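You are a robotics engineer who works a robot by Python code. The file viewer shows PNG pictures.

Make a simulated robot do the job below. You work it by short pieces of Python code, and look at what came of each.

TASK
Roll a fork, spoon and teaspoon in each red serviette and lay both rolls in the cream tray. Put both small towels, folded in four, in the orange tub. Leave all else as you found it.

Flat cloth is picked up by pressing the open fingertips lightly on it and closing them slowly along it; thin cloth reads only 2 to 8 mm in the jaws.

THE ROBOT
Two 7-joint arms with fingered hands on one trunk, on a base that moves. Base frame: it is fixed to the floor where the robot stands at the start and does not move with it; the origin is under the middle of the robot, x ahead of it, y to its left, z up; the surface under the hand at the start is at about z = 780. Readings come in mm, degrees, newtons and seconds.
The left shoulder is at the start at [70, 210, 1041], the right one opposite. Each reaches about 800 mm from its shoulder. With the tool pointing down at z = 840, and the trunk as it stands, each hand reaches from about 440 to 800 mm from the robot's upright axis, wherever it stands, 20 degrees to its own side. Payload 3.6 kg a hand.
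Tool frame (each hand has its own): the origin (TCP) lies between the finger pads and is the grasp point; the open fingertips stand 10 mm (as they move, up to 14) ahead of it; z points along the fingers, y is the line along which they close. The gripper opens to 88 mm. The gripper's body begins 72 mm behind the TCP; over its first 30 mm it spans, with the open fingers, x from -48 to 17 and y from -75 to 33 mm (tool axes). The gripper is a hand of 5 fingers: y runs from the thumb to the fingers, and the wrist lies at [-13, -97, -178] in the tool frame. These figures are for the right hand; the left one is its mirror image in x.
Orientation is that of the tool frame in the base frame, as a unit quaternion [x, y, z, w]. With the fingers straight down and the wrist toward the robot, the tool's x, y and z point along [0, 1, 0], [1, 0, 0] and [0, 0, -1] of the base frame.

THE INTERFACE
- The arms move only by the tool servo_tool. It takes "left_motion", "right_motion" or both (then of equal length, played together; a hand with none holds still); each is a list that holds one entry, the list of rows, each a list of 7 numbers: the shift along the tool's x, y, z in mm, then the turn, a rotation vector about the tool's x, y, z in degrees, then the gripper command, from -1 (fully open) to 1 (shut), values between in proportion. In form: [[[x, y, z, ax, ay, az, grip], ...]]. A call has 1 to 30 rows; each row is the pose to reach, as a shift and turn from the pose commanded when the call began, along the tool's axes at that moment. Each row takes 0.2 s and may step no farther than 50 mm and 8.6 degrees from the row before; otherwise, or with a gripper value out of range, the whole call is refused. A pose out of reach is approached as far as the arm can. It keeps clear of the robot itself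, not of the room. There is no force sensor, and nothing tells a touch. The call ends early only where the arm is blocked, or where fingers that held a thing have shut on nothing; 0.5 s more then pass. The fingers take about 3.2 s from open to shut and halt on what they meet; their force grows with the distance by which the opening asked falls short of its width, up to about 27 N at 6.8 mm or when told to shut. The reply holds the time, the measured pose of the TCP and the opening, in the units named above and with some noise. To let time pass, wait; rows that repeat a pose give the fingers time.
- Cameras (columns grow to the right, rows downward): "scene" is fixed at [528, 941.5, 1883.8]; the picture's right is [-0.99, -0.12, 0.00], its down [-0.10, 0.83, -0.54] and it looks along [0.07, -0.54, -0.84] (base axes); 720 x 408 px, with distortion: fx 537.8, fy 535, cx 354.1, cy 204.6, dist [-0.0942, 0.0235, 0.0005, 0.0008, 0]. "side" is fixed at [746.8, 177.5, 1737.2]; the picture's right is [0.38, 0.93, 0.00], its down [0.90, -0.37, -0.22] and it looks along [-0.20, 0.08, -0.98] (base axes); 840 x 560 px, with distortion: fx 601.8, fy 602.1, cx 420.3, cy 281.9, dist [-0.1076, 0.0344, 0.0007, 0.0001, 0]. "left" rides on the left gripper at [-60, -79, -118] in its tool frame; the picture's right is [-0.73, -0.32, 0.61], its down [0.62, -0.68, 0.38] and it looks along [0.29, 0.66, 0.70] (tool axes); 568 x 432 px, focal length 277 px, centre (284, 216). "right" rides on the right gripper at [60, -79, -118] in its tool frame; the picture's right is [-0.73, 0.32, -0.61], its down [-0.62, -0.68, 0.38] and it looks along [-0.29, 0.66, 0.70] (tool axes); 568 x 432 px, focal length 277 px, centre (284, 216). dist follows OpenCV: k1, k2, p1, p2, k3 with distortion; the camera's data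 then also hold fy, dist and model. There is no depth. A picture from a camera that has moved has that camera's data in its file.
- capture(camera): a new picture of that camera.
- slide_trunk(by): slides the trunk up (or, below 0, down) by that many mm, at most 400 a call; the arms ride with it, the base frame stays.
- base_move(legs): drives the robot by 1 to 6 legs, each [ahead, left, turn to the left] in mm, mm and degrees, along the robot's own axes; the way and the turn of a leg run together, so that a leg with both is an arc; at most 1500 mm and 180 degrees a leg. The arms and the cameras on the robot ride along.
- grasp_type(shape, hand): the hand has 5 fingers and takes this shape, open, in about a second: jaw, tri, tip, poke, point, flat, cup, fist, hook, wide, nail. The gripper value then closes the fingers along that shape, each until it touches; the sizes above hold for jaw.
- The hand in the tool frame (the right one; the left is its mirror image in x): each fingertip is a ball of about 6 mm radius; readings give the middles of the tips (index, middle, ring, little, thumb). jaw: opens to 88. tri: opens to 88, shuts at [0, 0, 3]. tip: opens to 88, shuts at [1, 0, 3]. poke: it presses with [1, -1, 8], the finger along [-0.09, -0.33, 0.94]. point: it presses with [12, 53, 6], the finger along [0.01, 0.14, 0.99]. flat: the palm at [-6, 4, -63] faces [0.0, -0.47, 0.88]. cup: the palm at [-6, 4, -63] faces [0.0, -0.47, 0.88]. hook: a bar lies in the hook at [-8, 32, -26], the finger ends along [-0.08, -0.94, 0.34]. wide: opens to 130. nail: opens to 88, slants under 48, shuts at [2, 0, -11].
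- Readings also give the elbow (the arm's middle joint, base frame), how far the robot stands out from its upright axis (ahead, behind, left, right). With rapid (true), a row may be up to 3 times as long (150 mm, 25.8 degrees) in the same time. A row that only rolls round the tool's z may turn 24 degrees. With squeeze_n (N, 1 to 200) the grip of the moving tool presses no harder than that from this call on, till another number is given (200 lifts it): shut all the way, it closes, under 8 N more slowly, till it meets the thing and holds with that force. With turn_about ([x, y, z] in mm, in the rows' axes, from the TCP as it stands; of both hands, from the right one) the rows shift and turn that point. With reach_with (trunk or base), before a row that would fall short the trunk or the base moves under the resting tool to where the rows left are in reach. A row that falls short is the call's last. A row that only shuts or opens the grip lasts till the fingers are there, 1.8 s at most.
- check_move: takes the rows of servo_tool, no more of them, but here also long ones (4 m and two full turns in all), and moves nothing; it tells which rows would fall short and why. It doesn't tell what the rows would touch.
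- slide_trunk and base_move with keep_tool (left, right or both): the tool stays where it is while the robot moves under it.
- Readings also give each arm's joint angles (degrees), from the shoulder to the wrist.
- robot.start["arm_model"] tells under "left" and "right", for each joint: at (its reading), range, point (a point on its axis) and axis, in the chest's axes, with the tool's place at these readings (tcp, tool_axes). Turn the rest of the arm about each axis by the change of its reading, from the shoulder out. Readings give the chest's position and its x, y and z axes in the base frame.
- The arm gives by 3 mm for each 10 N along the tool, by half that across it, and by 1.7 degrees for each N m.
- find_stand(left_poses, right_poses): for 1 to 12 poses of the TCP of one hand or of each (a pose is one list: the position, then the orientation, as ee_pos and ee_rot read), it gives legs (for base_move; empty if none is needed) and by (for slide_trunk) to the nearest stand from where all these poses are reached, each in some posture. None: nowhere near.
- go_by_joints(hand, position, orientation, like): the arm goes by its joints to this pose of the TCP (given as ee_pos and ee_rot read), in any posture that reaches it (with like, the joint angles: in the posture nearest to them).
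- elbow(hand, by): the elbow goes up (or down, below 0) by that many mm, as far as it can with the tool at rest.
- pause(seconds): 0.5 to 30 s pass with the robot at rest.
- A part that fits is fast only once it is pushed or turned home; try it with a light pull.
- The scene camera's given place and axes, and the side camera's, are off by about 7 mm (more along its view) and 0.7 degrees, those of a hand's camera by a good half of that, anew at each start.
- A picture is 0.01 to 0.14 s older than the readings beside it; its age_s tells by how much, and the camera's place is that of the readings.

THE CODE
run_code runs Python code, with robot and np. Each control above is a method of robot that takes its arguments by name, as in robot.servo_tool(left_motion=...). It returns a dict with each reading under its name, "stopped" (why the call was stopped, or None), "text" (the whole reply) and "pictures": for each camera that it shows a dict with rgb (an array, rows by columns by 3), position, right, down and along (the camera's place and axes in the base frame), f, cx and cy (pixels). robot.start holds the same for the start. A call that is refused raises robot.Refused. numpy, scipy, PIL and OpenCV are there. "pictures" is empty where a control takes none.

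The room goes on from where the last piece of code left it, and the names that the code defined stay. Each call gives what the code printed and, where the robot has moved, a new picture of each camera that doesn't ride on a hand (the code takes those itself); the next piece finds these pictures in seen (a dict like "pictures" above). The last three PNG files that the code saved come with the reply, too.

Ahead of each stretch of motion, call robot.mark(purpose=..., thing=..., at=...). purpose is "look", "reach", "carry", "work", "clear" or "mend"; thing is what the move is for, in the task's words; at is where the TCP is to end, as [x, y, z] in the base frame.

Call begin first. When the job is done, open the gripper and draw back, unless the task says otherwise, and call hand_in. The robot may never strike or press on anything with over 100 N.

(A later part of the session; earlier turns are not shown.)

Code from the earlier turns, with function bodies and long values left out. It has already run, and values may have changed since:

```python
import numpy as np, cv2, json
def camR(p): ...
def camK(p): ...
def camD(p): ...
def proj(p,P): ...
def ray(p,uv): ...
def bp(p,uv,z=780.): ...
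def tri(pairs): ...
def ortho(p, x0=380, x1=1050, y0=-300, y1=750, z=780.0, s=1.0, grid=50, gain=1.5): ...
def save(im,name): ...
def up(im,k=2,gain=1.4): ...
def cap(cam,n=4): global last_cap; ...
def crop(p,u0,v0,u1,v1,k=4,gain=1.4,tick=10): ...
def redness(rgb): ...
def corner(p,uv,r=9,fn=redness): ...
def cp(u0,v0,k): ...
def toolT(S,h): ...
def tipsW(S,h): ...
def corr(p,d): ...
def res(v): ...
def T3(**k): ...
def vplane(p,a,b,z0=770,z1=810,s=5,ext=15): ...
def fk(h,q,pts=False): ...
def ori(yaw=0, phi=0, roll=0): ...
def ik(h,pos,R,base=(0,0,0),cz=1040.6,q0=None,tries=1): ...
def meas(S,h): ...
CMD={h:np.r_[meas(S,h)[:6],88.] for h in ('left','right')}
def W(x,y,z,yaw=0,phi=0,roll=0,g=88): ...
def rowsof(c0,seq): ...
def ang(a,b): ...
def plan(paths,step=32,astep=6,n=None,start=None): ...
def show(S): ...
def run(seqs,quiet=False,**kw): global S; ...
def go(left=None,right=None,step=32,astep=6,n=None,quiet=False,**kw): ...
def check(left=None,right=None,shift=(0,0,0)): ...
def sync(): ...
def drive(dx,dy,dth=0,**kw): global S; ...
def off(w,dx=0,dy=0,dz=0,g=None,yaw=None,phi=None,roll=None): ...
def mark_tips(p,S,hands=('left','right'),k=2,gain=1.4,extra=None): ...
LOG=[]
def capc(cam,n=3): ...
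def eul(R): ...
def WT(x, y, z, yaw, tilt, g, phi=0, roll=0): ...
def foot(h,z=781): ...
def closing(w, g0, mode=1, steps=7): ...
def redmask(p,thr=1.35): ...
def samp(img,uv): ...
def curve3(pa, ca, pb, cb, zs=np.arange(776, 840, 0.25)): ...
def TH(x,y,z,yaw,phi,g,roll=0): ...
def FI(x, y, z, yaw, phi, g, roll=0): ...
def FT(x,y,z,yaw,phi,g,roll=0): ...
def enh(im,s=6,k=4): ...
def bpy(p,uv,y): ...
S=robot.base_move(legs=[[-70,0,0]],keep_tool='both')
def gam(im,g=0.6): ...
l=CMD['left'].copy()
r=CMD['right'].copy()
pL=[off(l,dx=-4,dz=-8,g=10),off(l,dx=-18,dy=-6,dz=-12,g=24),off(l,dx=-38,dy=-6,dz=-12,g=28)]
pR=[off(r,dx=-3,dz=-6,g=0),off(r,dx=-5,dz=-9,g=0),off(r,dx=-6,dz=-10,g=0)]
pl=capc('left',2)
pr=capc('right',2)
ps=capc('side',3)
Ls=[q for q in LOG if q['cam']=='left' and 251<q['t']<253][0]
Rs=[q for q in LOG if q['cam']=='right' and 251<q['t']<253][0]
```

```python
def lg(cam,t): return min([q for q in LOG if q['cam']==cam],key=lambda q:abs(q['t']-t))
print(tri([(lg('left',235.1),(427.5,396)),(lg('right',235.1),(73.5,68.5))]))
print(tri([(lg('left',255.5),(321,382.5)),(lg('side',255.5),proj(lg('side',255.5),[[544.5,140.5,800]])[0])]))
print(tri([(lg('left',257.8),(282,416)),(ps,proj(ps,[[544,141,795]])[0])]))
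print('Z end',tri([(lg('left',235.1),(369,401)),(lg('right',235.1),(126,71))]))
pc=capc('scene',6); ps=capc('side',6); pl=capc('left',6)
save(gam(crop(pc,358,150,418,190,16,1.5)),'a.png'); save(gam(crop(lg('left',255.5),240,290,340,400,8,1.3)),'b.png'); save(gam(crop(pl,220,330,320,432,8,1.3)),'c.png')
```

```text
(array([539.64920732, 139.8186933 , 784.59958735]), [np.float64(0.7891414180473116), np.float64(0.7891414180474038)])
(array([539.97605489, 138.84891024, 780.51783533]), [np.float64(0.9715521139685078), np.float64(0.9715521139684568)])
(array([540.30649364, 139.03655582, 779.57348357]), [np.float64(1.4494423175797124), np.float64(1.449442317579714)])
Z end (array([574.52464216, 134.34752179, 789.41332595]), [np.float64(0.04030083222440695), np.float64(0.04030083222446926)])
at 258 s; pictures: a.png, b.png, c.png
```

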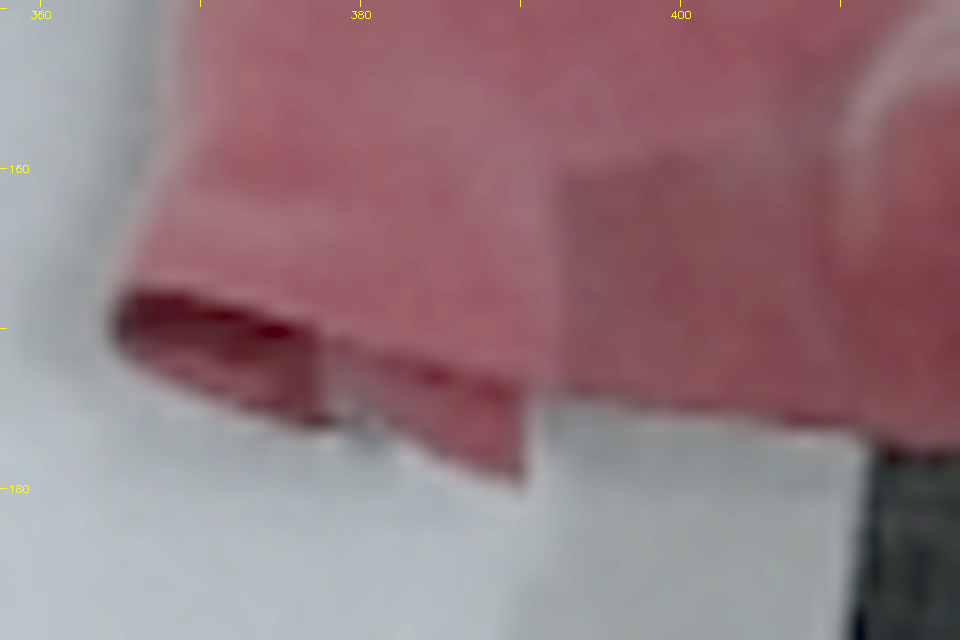

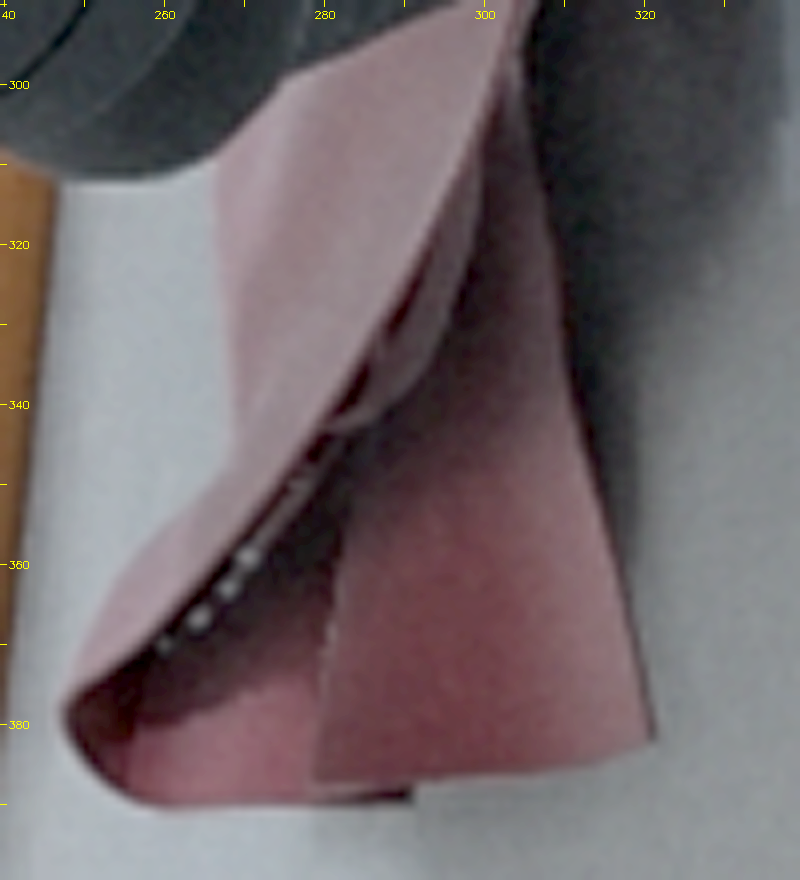

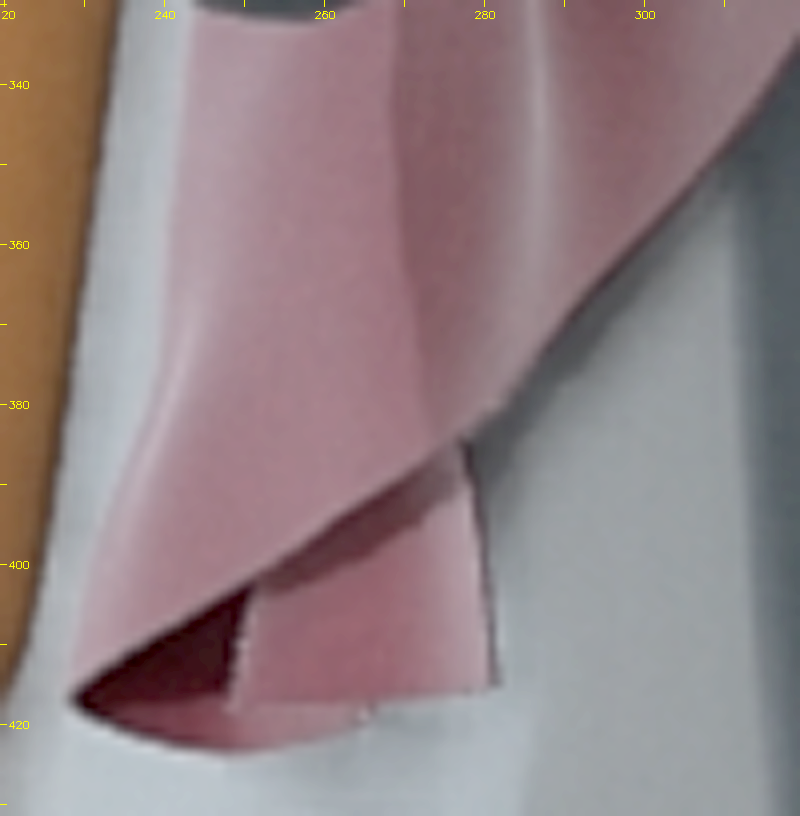

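```python
l=CMD['left'].copy(); r=CMD['right'].copy()
pL=[off(l,dx=0,dy=10,dz=25,g=40),W(500,90,865,-55,-8,12,60),W(560,45,860,-15,-2,0,80)]
pR=[off(r,dx=-12,dy=-6,dz=-4,g=22),off(r,dx=-5,dy=-55,dz=25,g=26,roll=-15),W(560,-190,835,80,-22,0,30)]
check(left=pL,right=pR)
robot.mark(purpose='reach',thing='roll',at=[578,26,791])
go(left=pL,right=pR,step=26,astep=7,n=[4,None,None])
S=robot.grasp_type(shape='jaw',hand='left'); sync(); CMD['left'][6]=88; CMD['right'][6]=30
go(left=[W(578.5,26,822,2,-1,0,62)],step=14,astep=5,squeeze_n=8)
pl=capc('left',3); pr=capc('right',3); ps=capc('side',3)
print(np.round(tipsW(S,'left'),1))
save(gam(mark_tips(pl,S,('left',),2,1.3,foot('left')),0.8),'a.png'); save(gam(up(pr['rgb'],2,1.3),0.75),'b.png'); save(enh(ortho(ps,440,640,-150,160,795,4,20),12,2.5),'c.png')
```

```text
left hand would fall short: row 2, 3 (row 2: joint 3, 5 at its end (1 is at the shoulder); short by 42.0 mm and 26.0 degrees; another posture of the arm reaches the last pose; with reach_with the robot looks for a place from which the rows are in reach)
left fingertips at the last pose, as now bent (base frame): [[577.0, 33.0, 857.0], [581.0, 46.0, 858.0], [558.0, 67.0, 907.0], [559.0, 77.0, 912.0], [541.0, 50.0, 856.0]]
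right fingertips at the last pose, as now bent (base frame): [[554.0, -182.0, 836.0], [569.0, -185.0, 836.0], [576.0, -218.0, 885.0], [586.0, -221.0, 888.0], [560.0, -193.0, 834.0]]
time_s: 259.7
left_ee_pos: [464.9, 101.7, 843.4]
left_ee_rot: [0.959, 0.088, 0.234, 0.131]
left_grip_width: 48.1
left_shape: tri
left_fingertips: [[-6.5, 30.7, 3.5], [7.1, 29.7, 3.5], [20.8, -6.3, -46.8], [30.8, -7.0, -51.2], [0.0, -31.3, 3.3]]
left_joint angles: [125.3, 45.9, -146.7, 140.3, 164.1, 22.2, -96.2]
left_elbow: [330.0, 462.0, 1151.0]
left hand out of reach, approached as far as the arm can: row 7 (row 7: joint 3, 5 at its end (1 is at the shoulder); short by 4.0 mm and 2.0 degrees)
right_ee_pos: [452.7, -130.2, 803.6]
right_ee_rot: [0.031, 0.959, 0.188, 0.208]
right_grip_width: 25.7
right_shape: tri
right_fingertips: [[7.2, 17.7, 2.2], [-6.7, 18.4, 3.2], [-21.4, -5.9, -47.3], [-31.4, -7.3, -52.0], [-0.1, -18.1, 1.4]]
right_joint angles: [70.7, 83.6, -94.9, 129.0, 133.0, -21.9, -94.2]
right_elbow: [185.0, -468.0, 1017.0]
left joints allow a turn about the tool's z of: [10.0, -10.0]
right joints allow a turn about the tool's z of: [50.0, -190.0]
trunk travel left (down, up): [-577.0, 363.0]
robot x, y, heading: [57.2, 46.2, -0.5]
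stands out: [430.0, 270.0, 490.0, 580.0]
chest position: [61.9, 43.7, 1040.3]
chest axes: [[1.0, -0.0066, -0.002], [0.0066, 1.0, 0.0006], [0.002, -0.0007, 1.0]]
Traceback (most recent call last):
  File "code129", line 6, in <module>
    go(left=pL,right=pR,step=26,astep=7,n=[4,None,None])
    ~~^^^^^^^^^^^^^^^^^^^^^^^^^^^^^^^^^^^^^^^^^^^^^^^^^^
  File "code9", line 54, in go
    return run(plan(paths,step,astep,n),quiet,**kw)
  File "code9", line 49, in run
    raise Exception('stopped')
Exception: stopped
at 260 s; pictures: scene, side
```

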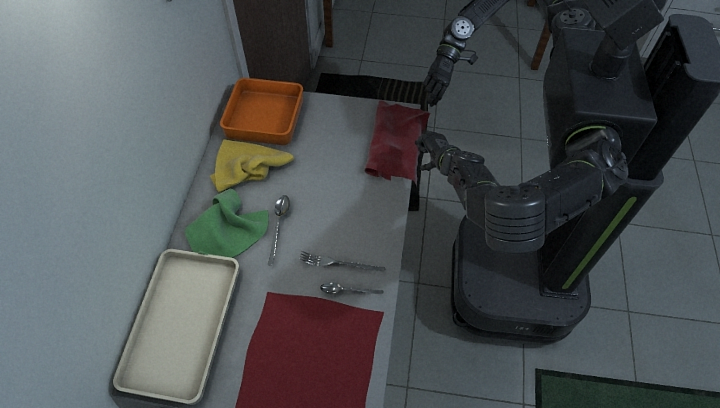

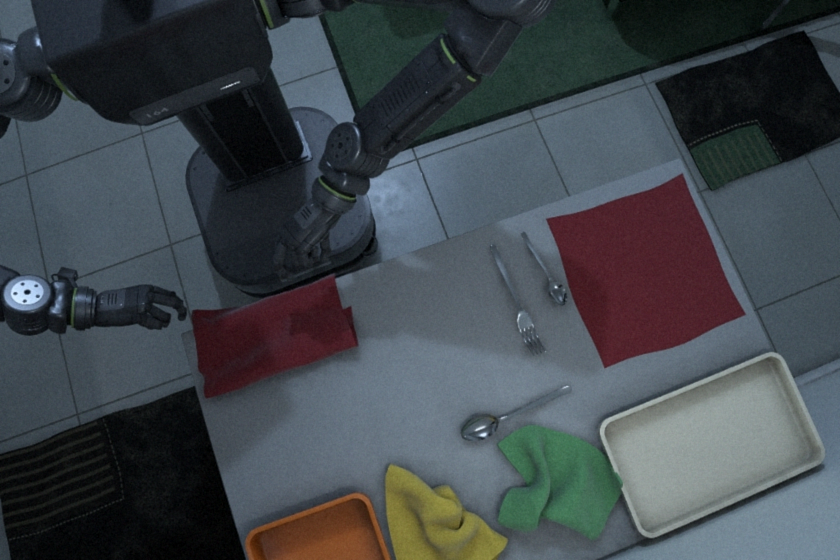

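```python
def ok(left=None,right=None,step=32,astep=6,n=None):
    seq=plan({h:p for h,p in (('left',left),('right',right)) if p is not None},step,astep,n)
    N=len(next(iter(seq.values()))); idx=np.unique(np.linspace(0,N-1,min(N,30)).round().astype(int))
    r=robot.check_move(**{h+'_motion':[rowsof(CMD[h],q[idx])] for h,q in seq.items()})
    good=r['text'].startswith('every row')
    if not good: print(r['text'].split('\n')[0])
    return good
CMD['left'][6]=48; CMD['right'][6]=26
pL=[W(525,95,860,-80,-15,0,60),W(555,60,862,-40,-5,0,72),W(570,35,850,-5,-1,0,84)]
pR=[W(500,-170,825,82,-23,-10,28),W(540,-186,833,81,-22,-3,30),W(560,-190,835,80,-22,0,30)]
if ok(pL,pR,26,7):
    go(left=pL,right=pR,step=26,astep=7)
    S=robot.grasp_type(shape='jaw',hand='left'); sync(); CMD['left'][6]=88; CMD['right'][6]=30
    go(left=[W(578.5,26,820,2,-1,0,62)],step=10,astep=5,squeeze_n=8)
    pl=capc('left',3); pr=capc('right',3); ps=capc('side',3)
    print(np.round(tipsW(S,'left'),1))
    save(gam(mark_tips(pl,S,('left',),2,1.3,foot('left')),0.8),'a.png'); save(gam(up(pr['rgb'],2,1.3),0.75),'b.png'); save(enh(ortho(ps,440,640,-150,160,795,4,20),12,2.5),'c.png')
```

```text
left: [569.8, 34.9, 850.3, -4.7, -1.3, -0.3, 83.5] err [-0.2, -0.1, 0.3, 0.3, -0.3, -0.3] j [107, 20, -111, 110, 60, -69, 96]
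 right: [560.3, -191.1, 834.6, 79.8, -22.3, -0.2, 30.8] err [0.3, -1.1, -0.4, -0.2, -0.3, -0.2] j [81, 68, -92, 92, 145, -55, -80]
 t 265.1 base [57.2, 46.3, -0.5] chest z 1040.5 stopped: None
 left: [578.5, 25.5, 819.6, 1.9, -0.9, 0.1, 63.6] err [0.0, -0.5, -0.4, -0.1, 0.1, 0.1] j [106, 14, -116, 105, 59, -70, 104]
 right: [560.3, -191.2, 834.6, 79.8, -22.3, -0.2, 30.8] err [0.0, 0.1, 0.1, 0.0, 0.0, 0.0] j [81, 68, -92, 92, 145, -55, -81]
 t 267.5 base [57.2, 46.3, -0.5] chest z 1041.2 stopped: None
[[616.3  21.4 816.5]
 [615.2  36.  817.5]
 [615.6  50.3 820.2]
 [616.   62.9 831.4]
 [542.4  24.5 815.6]]
at 268 s; pictures: scene, side, a.png, b.png, c.png
```

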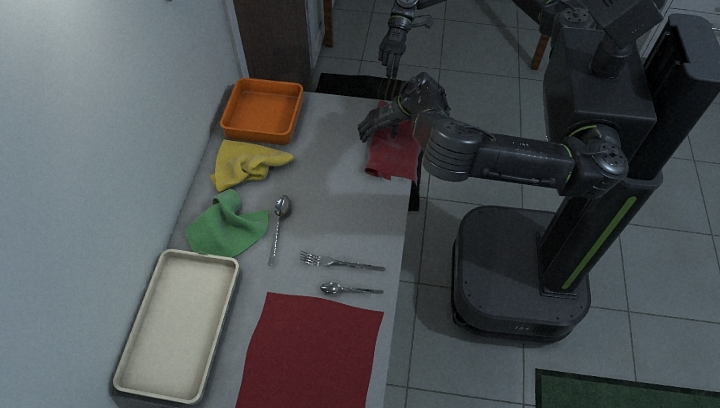

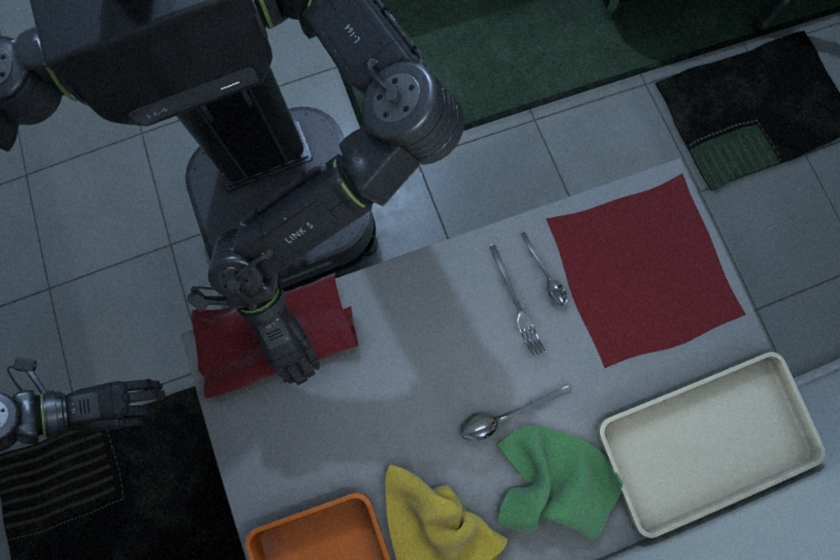

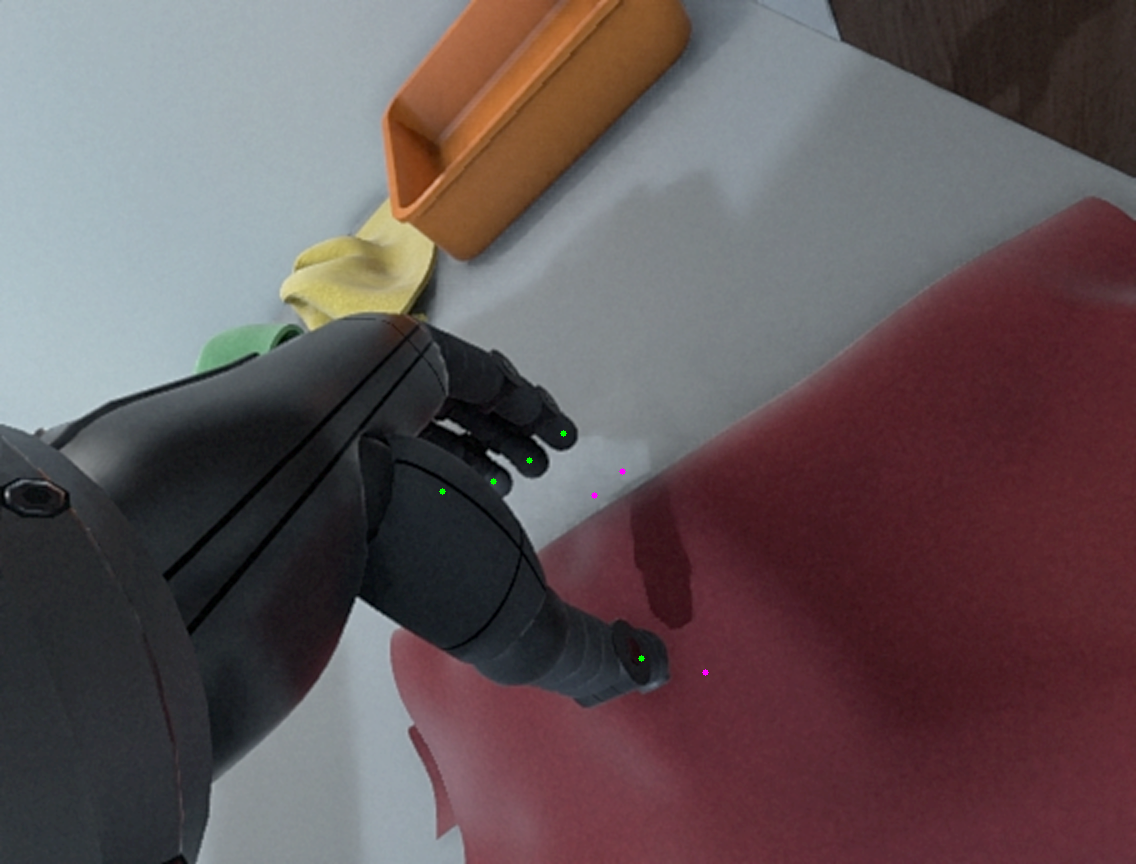

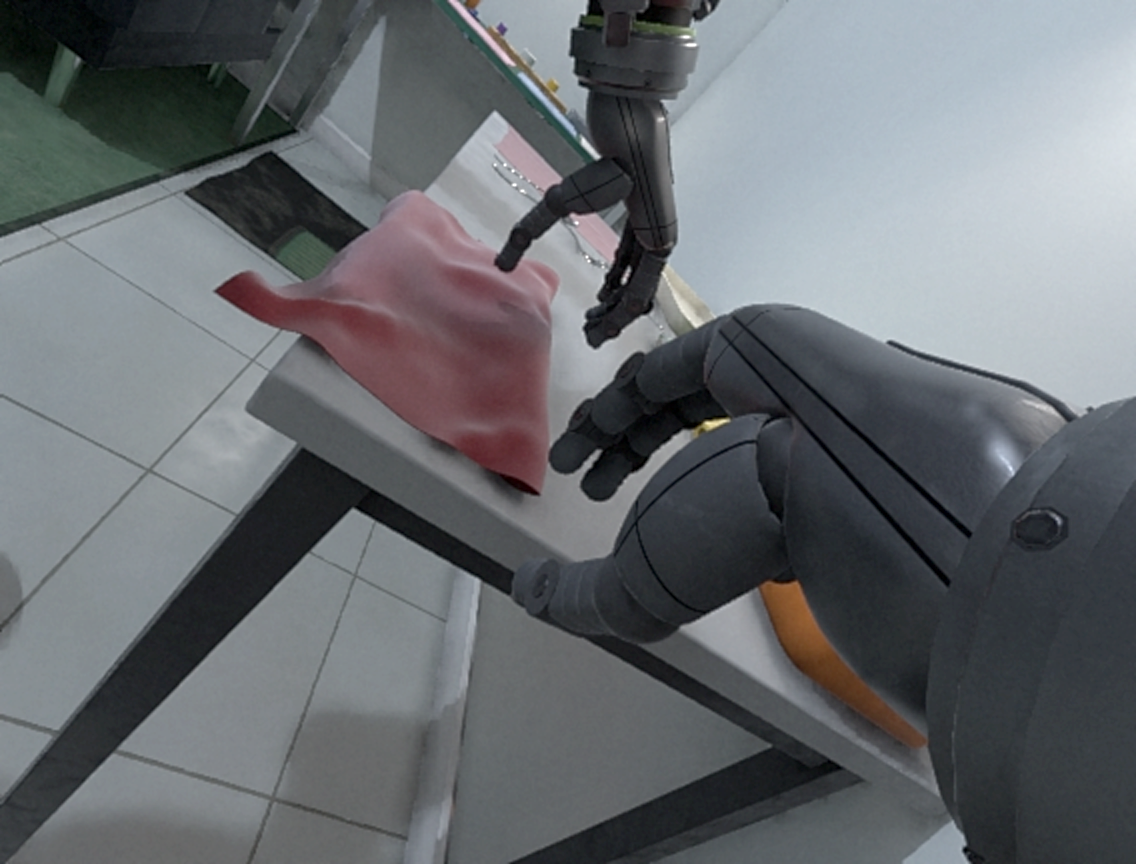

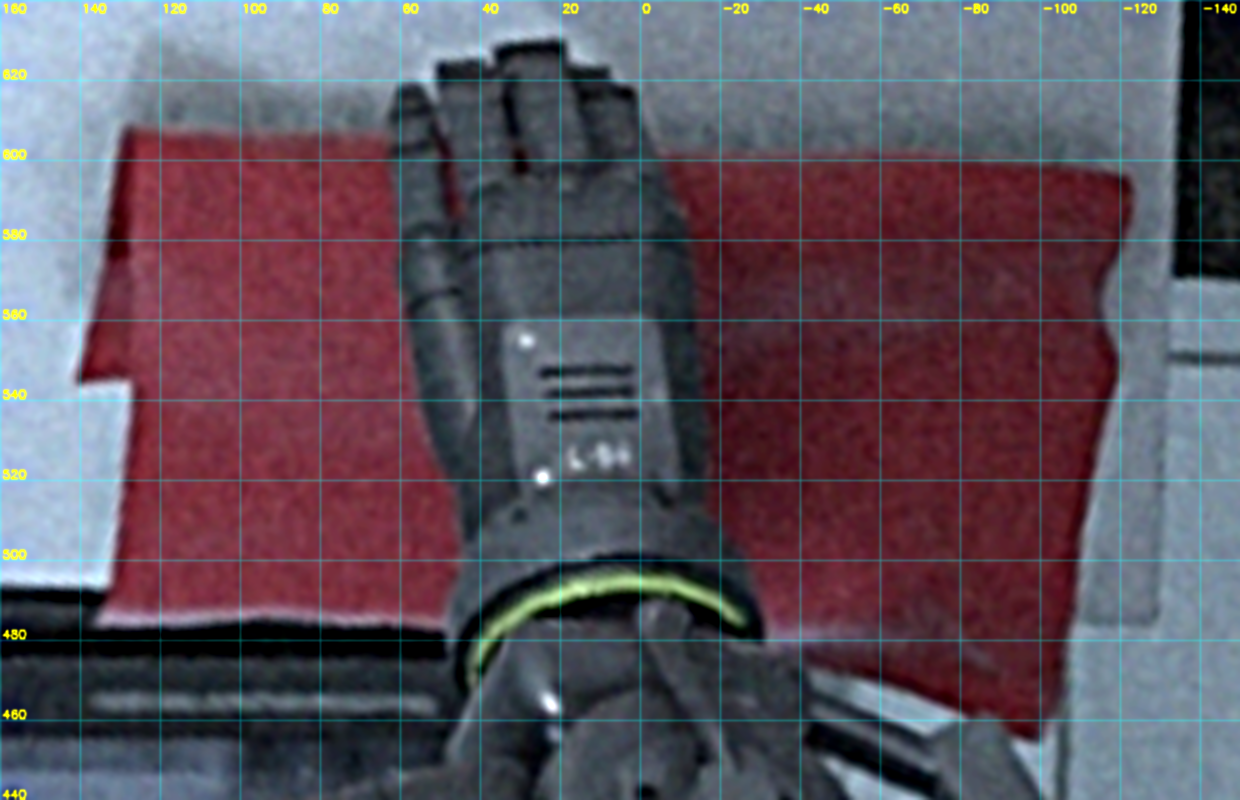

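```python
G=W(578.5,26,791.3,2,-1,0,62)
go(left=[off(G,dz=8),G],n=[3,2],quiet=True)
cl=closing(G,62,0,10)
run({'left':np.array(cl+[cl[-1]]*5)},squeeze_n=9)
print(S['left_fingertips'])
pl=capc('left',2); pr=capc('right',3); ps=capc('side',3)
save(gam(up(pl['rgb'],2,1.3),0.8),'a.png'); save(gam(crop(pr,100,70,330,270,5,1.3),0.75),'b.png'); save(enh(ortho(ps,440,640,-150,160,795,4,20),12,2.5),'c.png')
```

```text
left: [578.7, 25.5, 792.6, 1.8, -0.9, 0.1, 11.6] err [0.2, -0.5, 1.3, -0.2, 0.1, 0.1] j [103, 13, -117, 104, 56, -69, 106]
 right: [560.2, -191.2, 834.5, 79.8, -22.3, -0.2, 30.8] err [-0.1, 0.1, 0.0, 0.0, 0.0, 0.0] j [81, 67, -92, 92, 145, -55, -81]
 t 273.4 base [57.2, 46.3, -0.5] chest z 1041.2 stopped: None
[[-3.9, 11.8, 2.9], [8.4, 8.9, 2.4], [23.5, 11.0, 1.3], [35.0, 9.1, -10.4], [-1.0, -7.7, 0.9]]
at 274 s; pictures: scene, side, a.png, b.png, c.png
```

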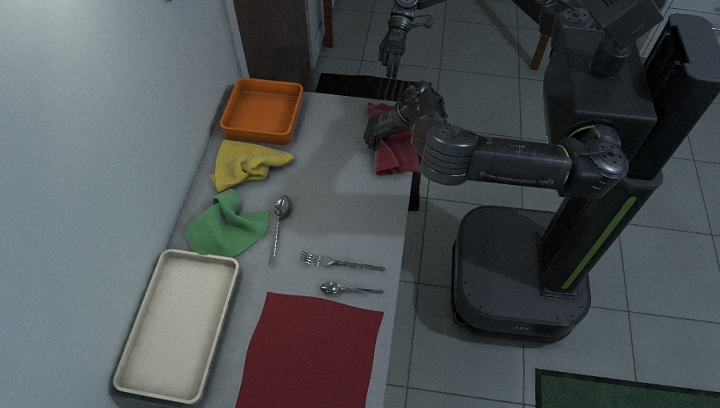

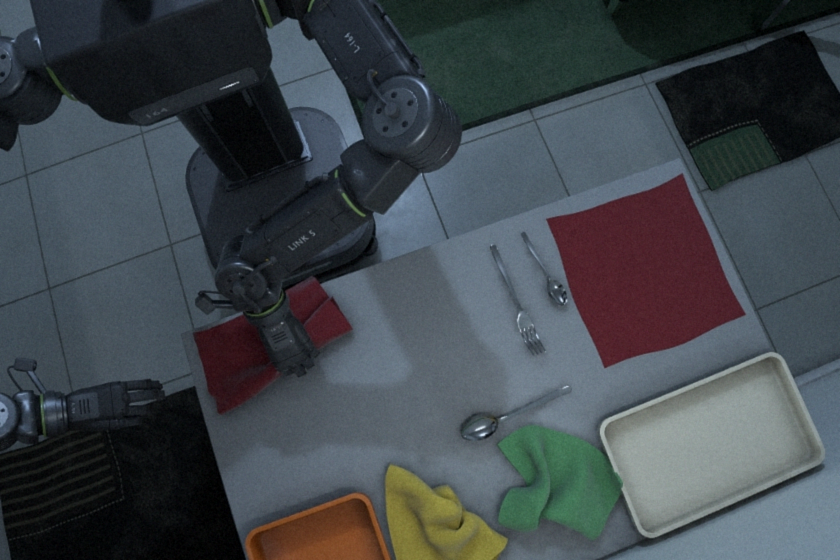

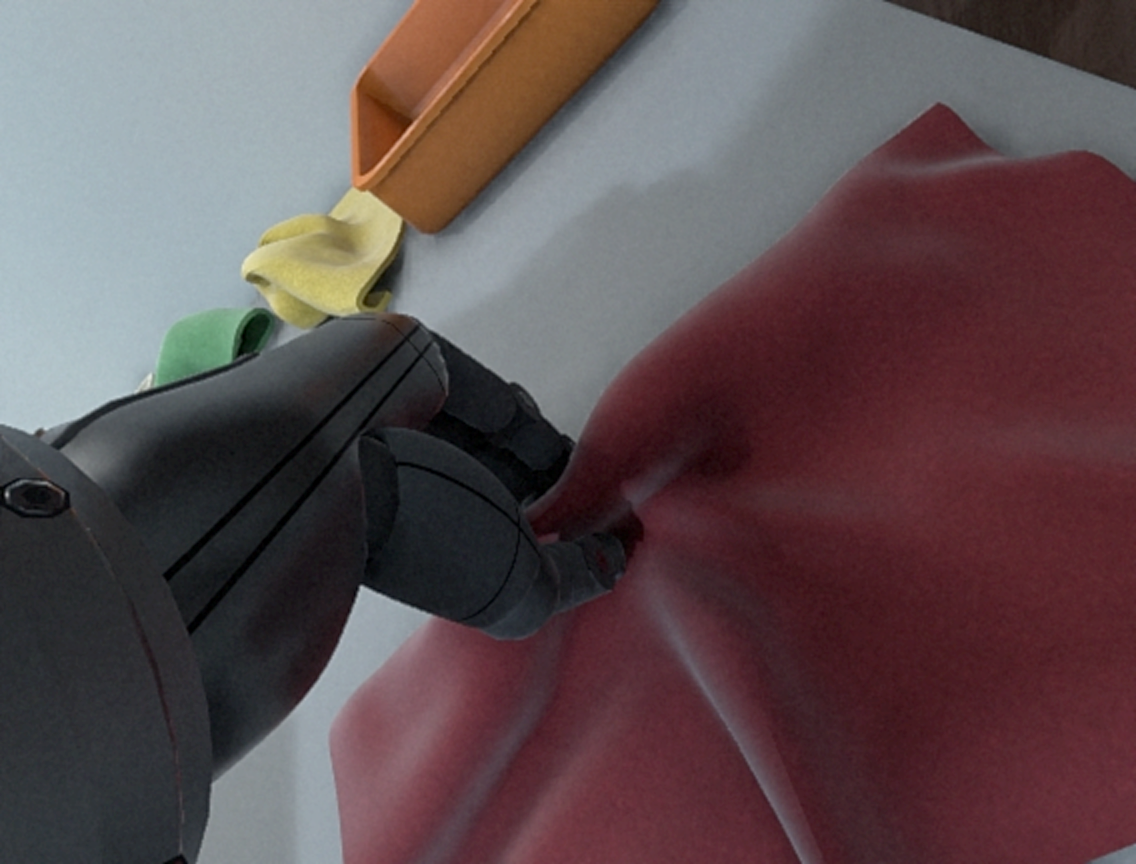

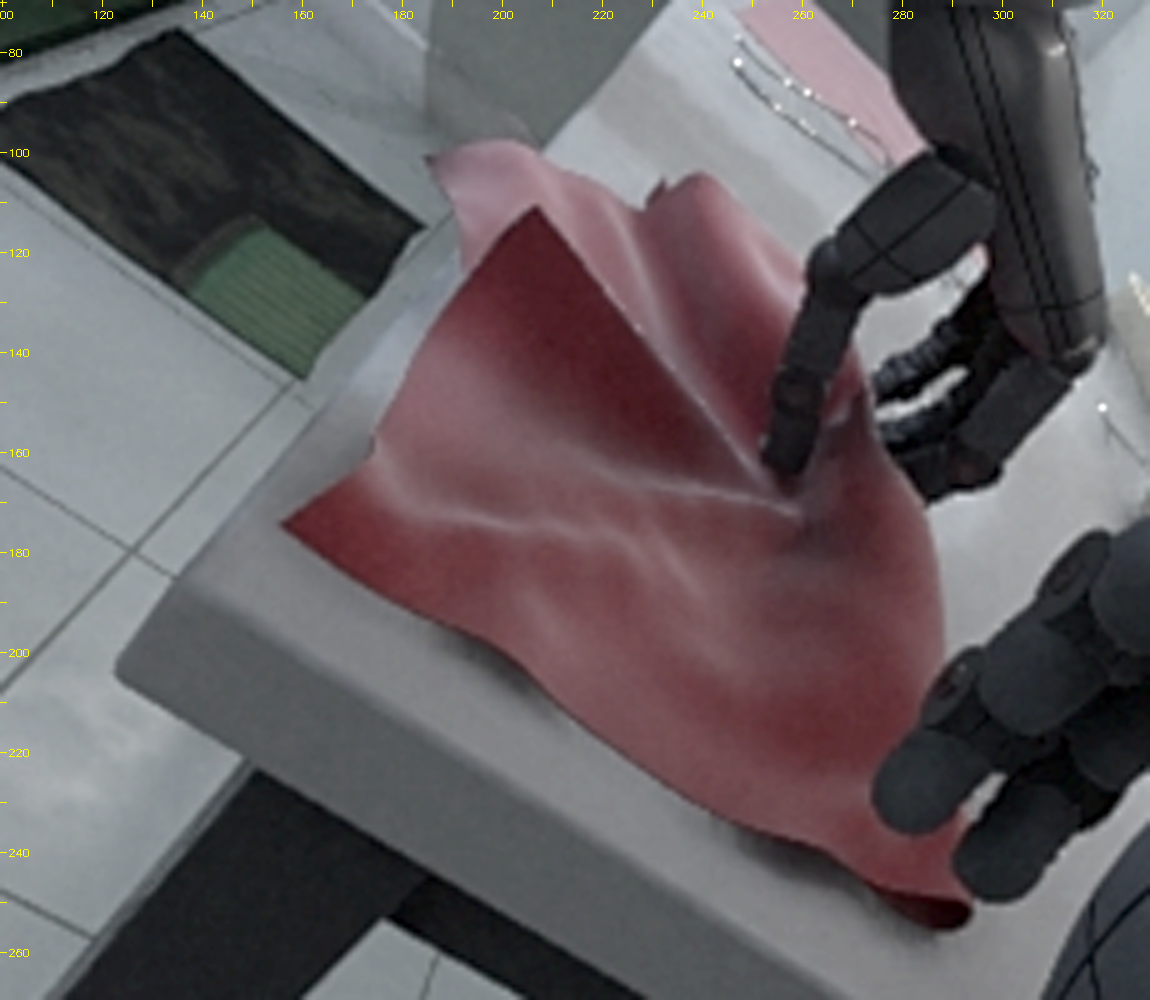

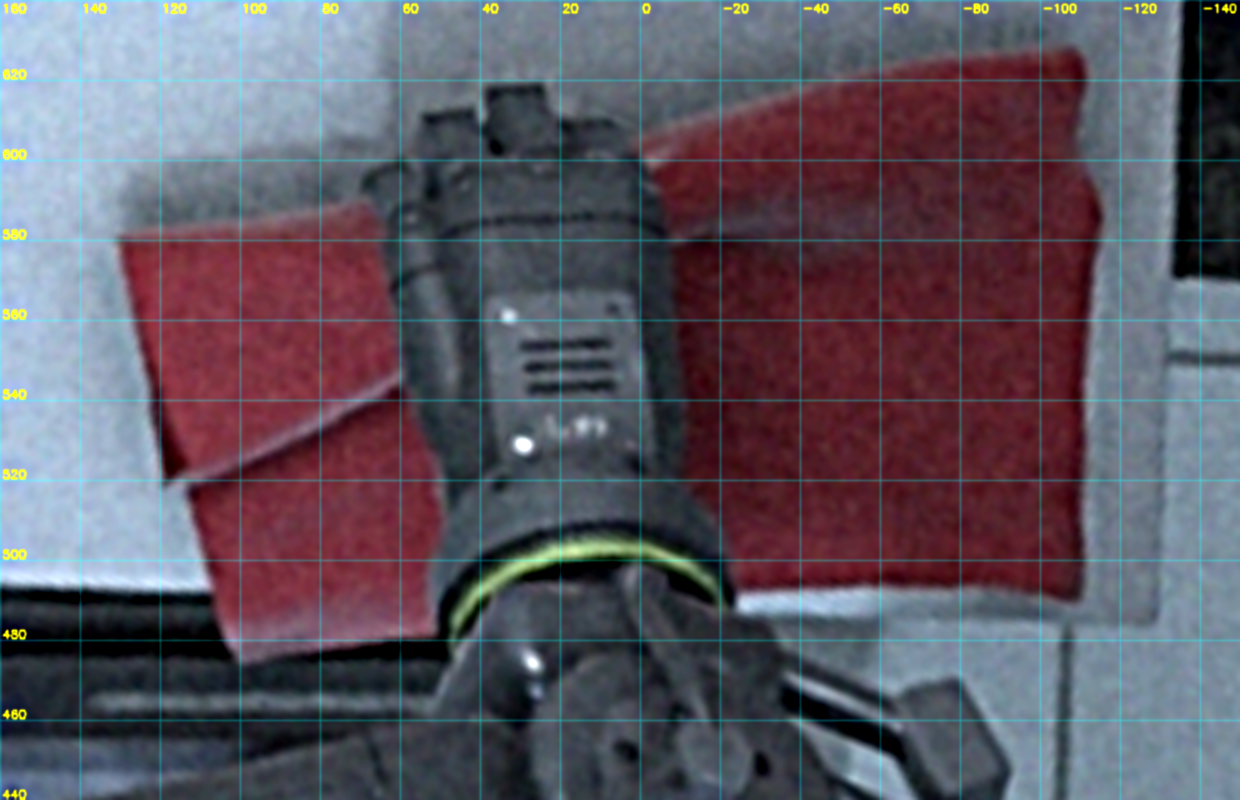

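```python
ps=capc('side',3); pc=capc('scene',3); pr=capc('right',2); pl=capc('left',2)
save(ortho(ps,440,1080,-200,800,782,1.1,50,1.0),'a.png')
save(up(pr['rgb'],2),'b.png')
save(up(pl['rgb'],2),'c.png')
print(CMD)
```

```text
{'left': array([578.5,  26. , 791.3,   2. ,  -1. ,   0. ,   0. ]), 'right': array([ 560.3       , -191.3       ,  834.5       ,   79.78075344,  -22.25522517,   -0.21317052,   30.        ])}
at 274 s; pictures: a.png, b.png, c.png
```

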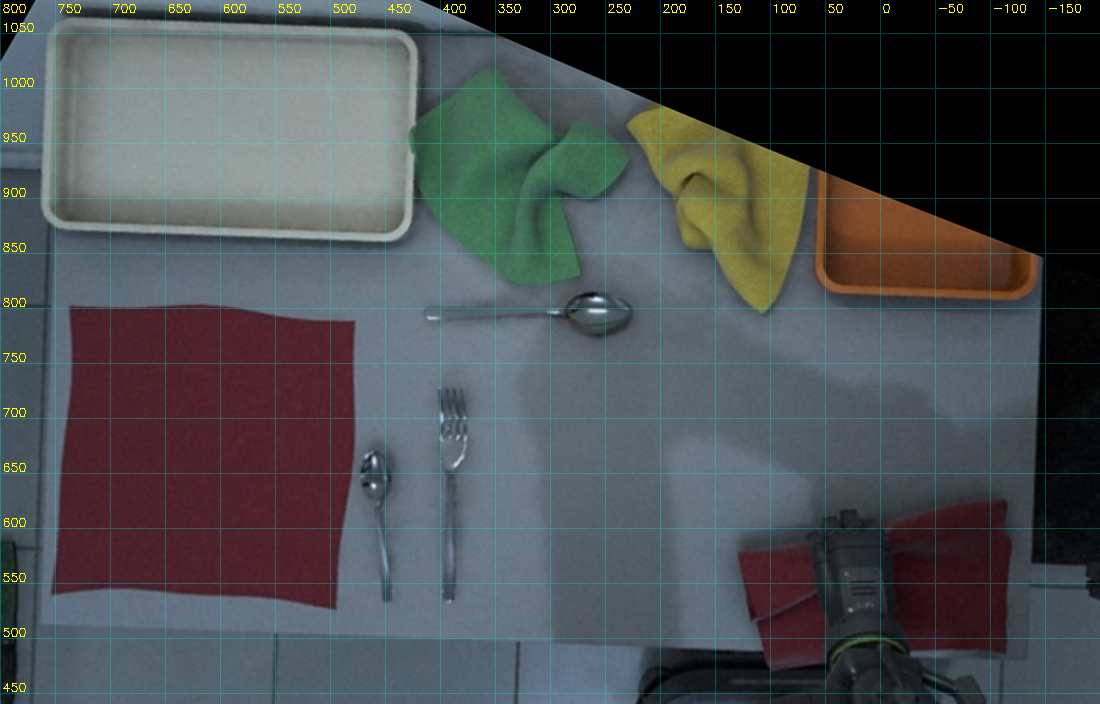

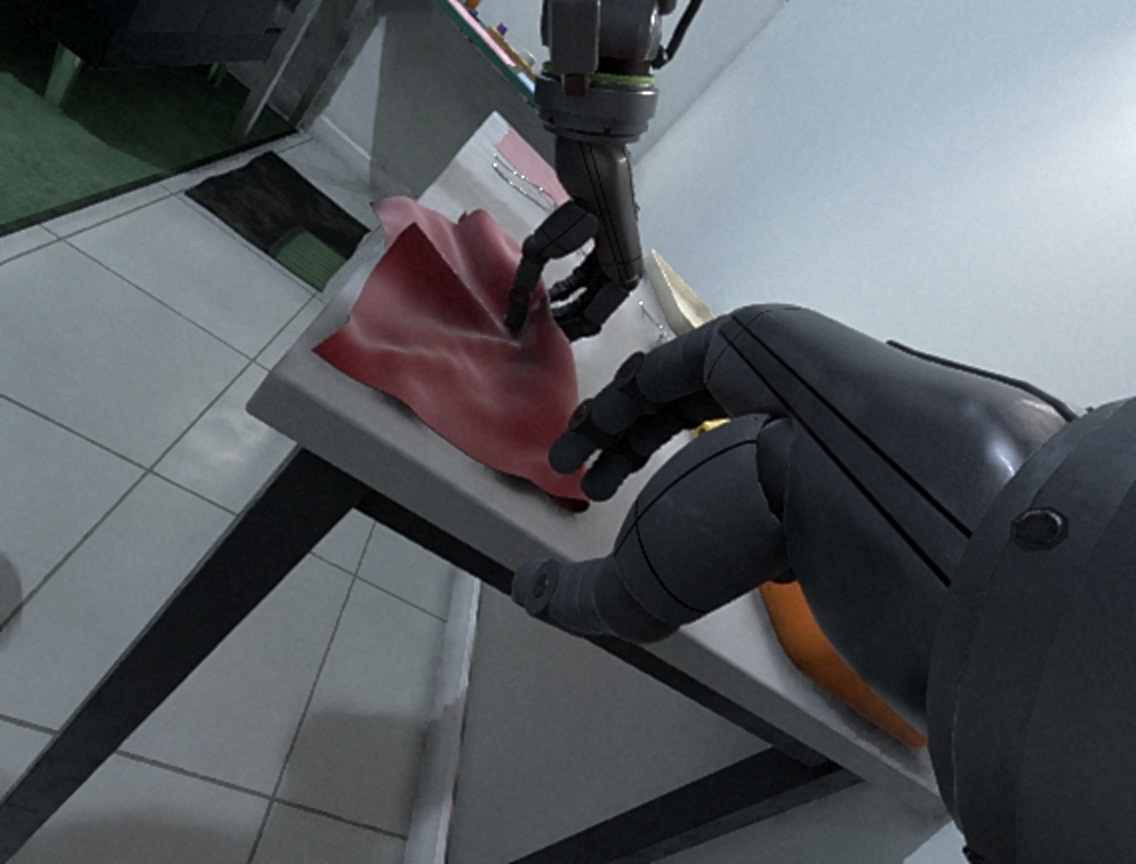

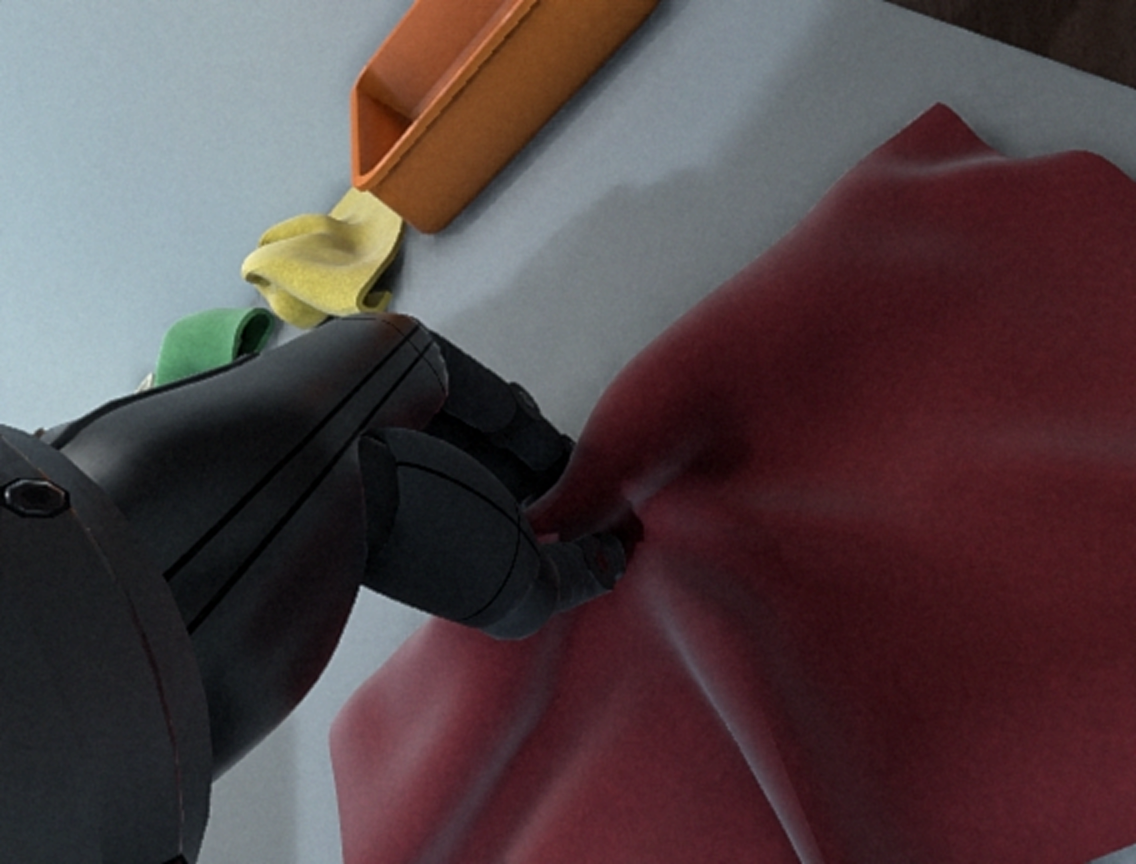

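```python
robot.mark(purpose="work",thing="red serviette roll 1 (turn it over its tail)",at=[590,26,822])
go(left=[W(580,26,803,2,-1,0,0),W(586,26,822,0,-1,0,0)],step=7,astep=3,squeeze_n=9)
ps=capc('side',3); pc=capc('scene',3); pr=capc('right',2); pl=capc('left',2)
save(np.hstack([ortho(ps,440,700,-160,200,790,2,50,1.3),ortho(pc,440,700,-160,200,790,2,50,1.0)]),'a.png')
save(up(pr['rgb'],2),'b.png')
save(up(pl['rgb'],2),'c.png')
```

```text
left: [585.9, 25.8, 821.8, 0.2, -0.7, 0.2, 9.2] err [-0.1, -0.2, -0.2, 0.2, 0.3, 0.2] j [106, 14, -116, 104, 60, -68, 101]
 right: [560.3, -191.3, 834.6, 79.8, -22.3, -0.2, 30.8] err [0.0, 0.0, 0.1, 0.0, 0.0, 0.0] j [81, 68, -92, 92, 145, -55, -80]
 t 275.2 base [57.2, 46.3, -0.5] chest z 1040.3 stopped: None
at 277 s; pictures: scene, side, a.png, b.png, c.png
```

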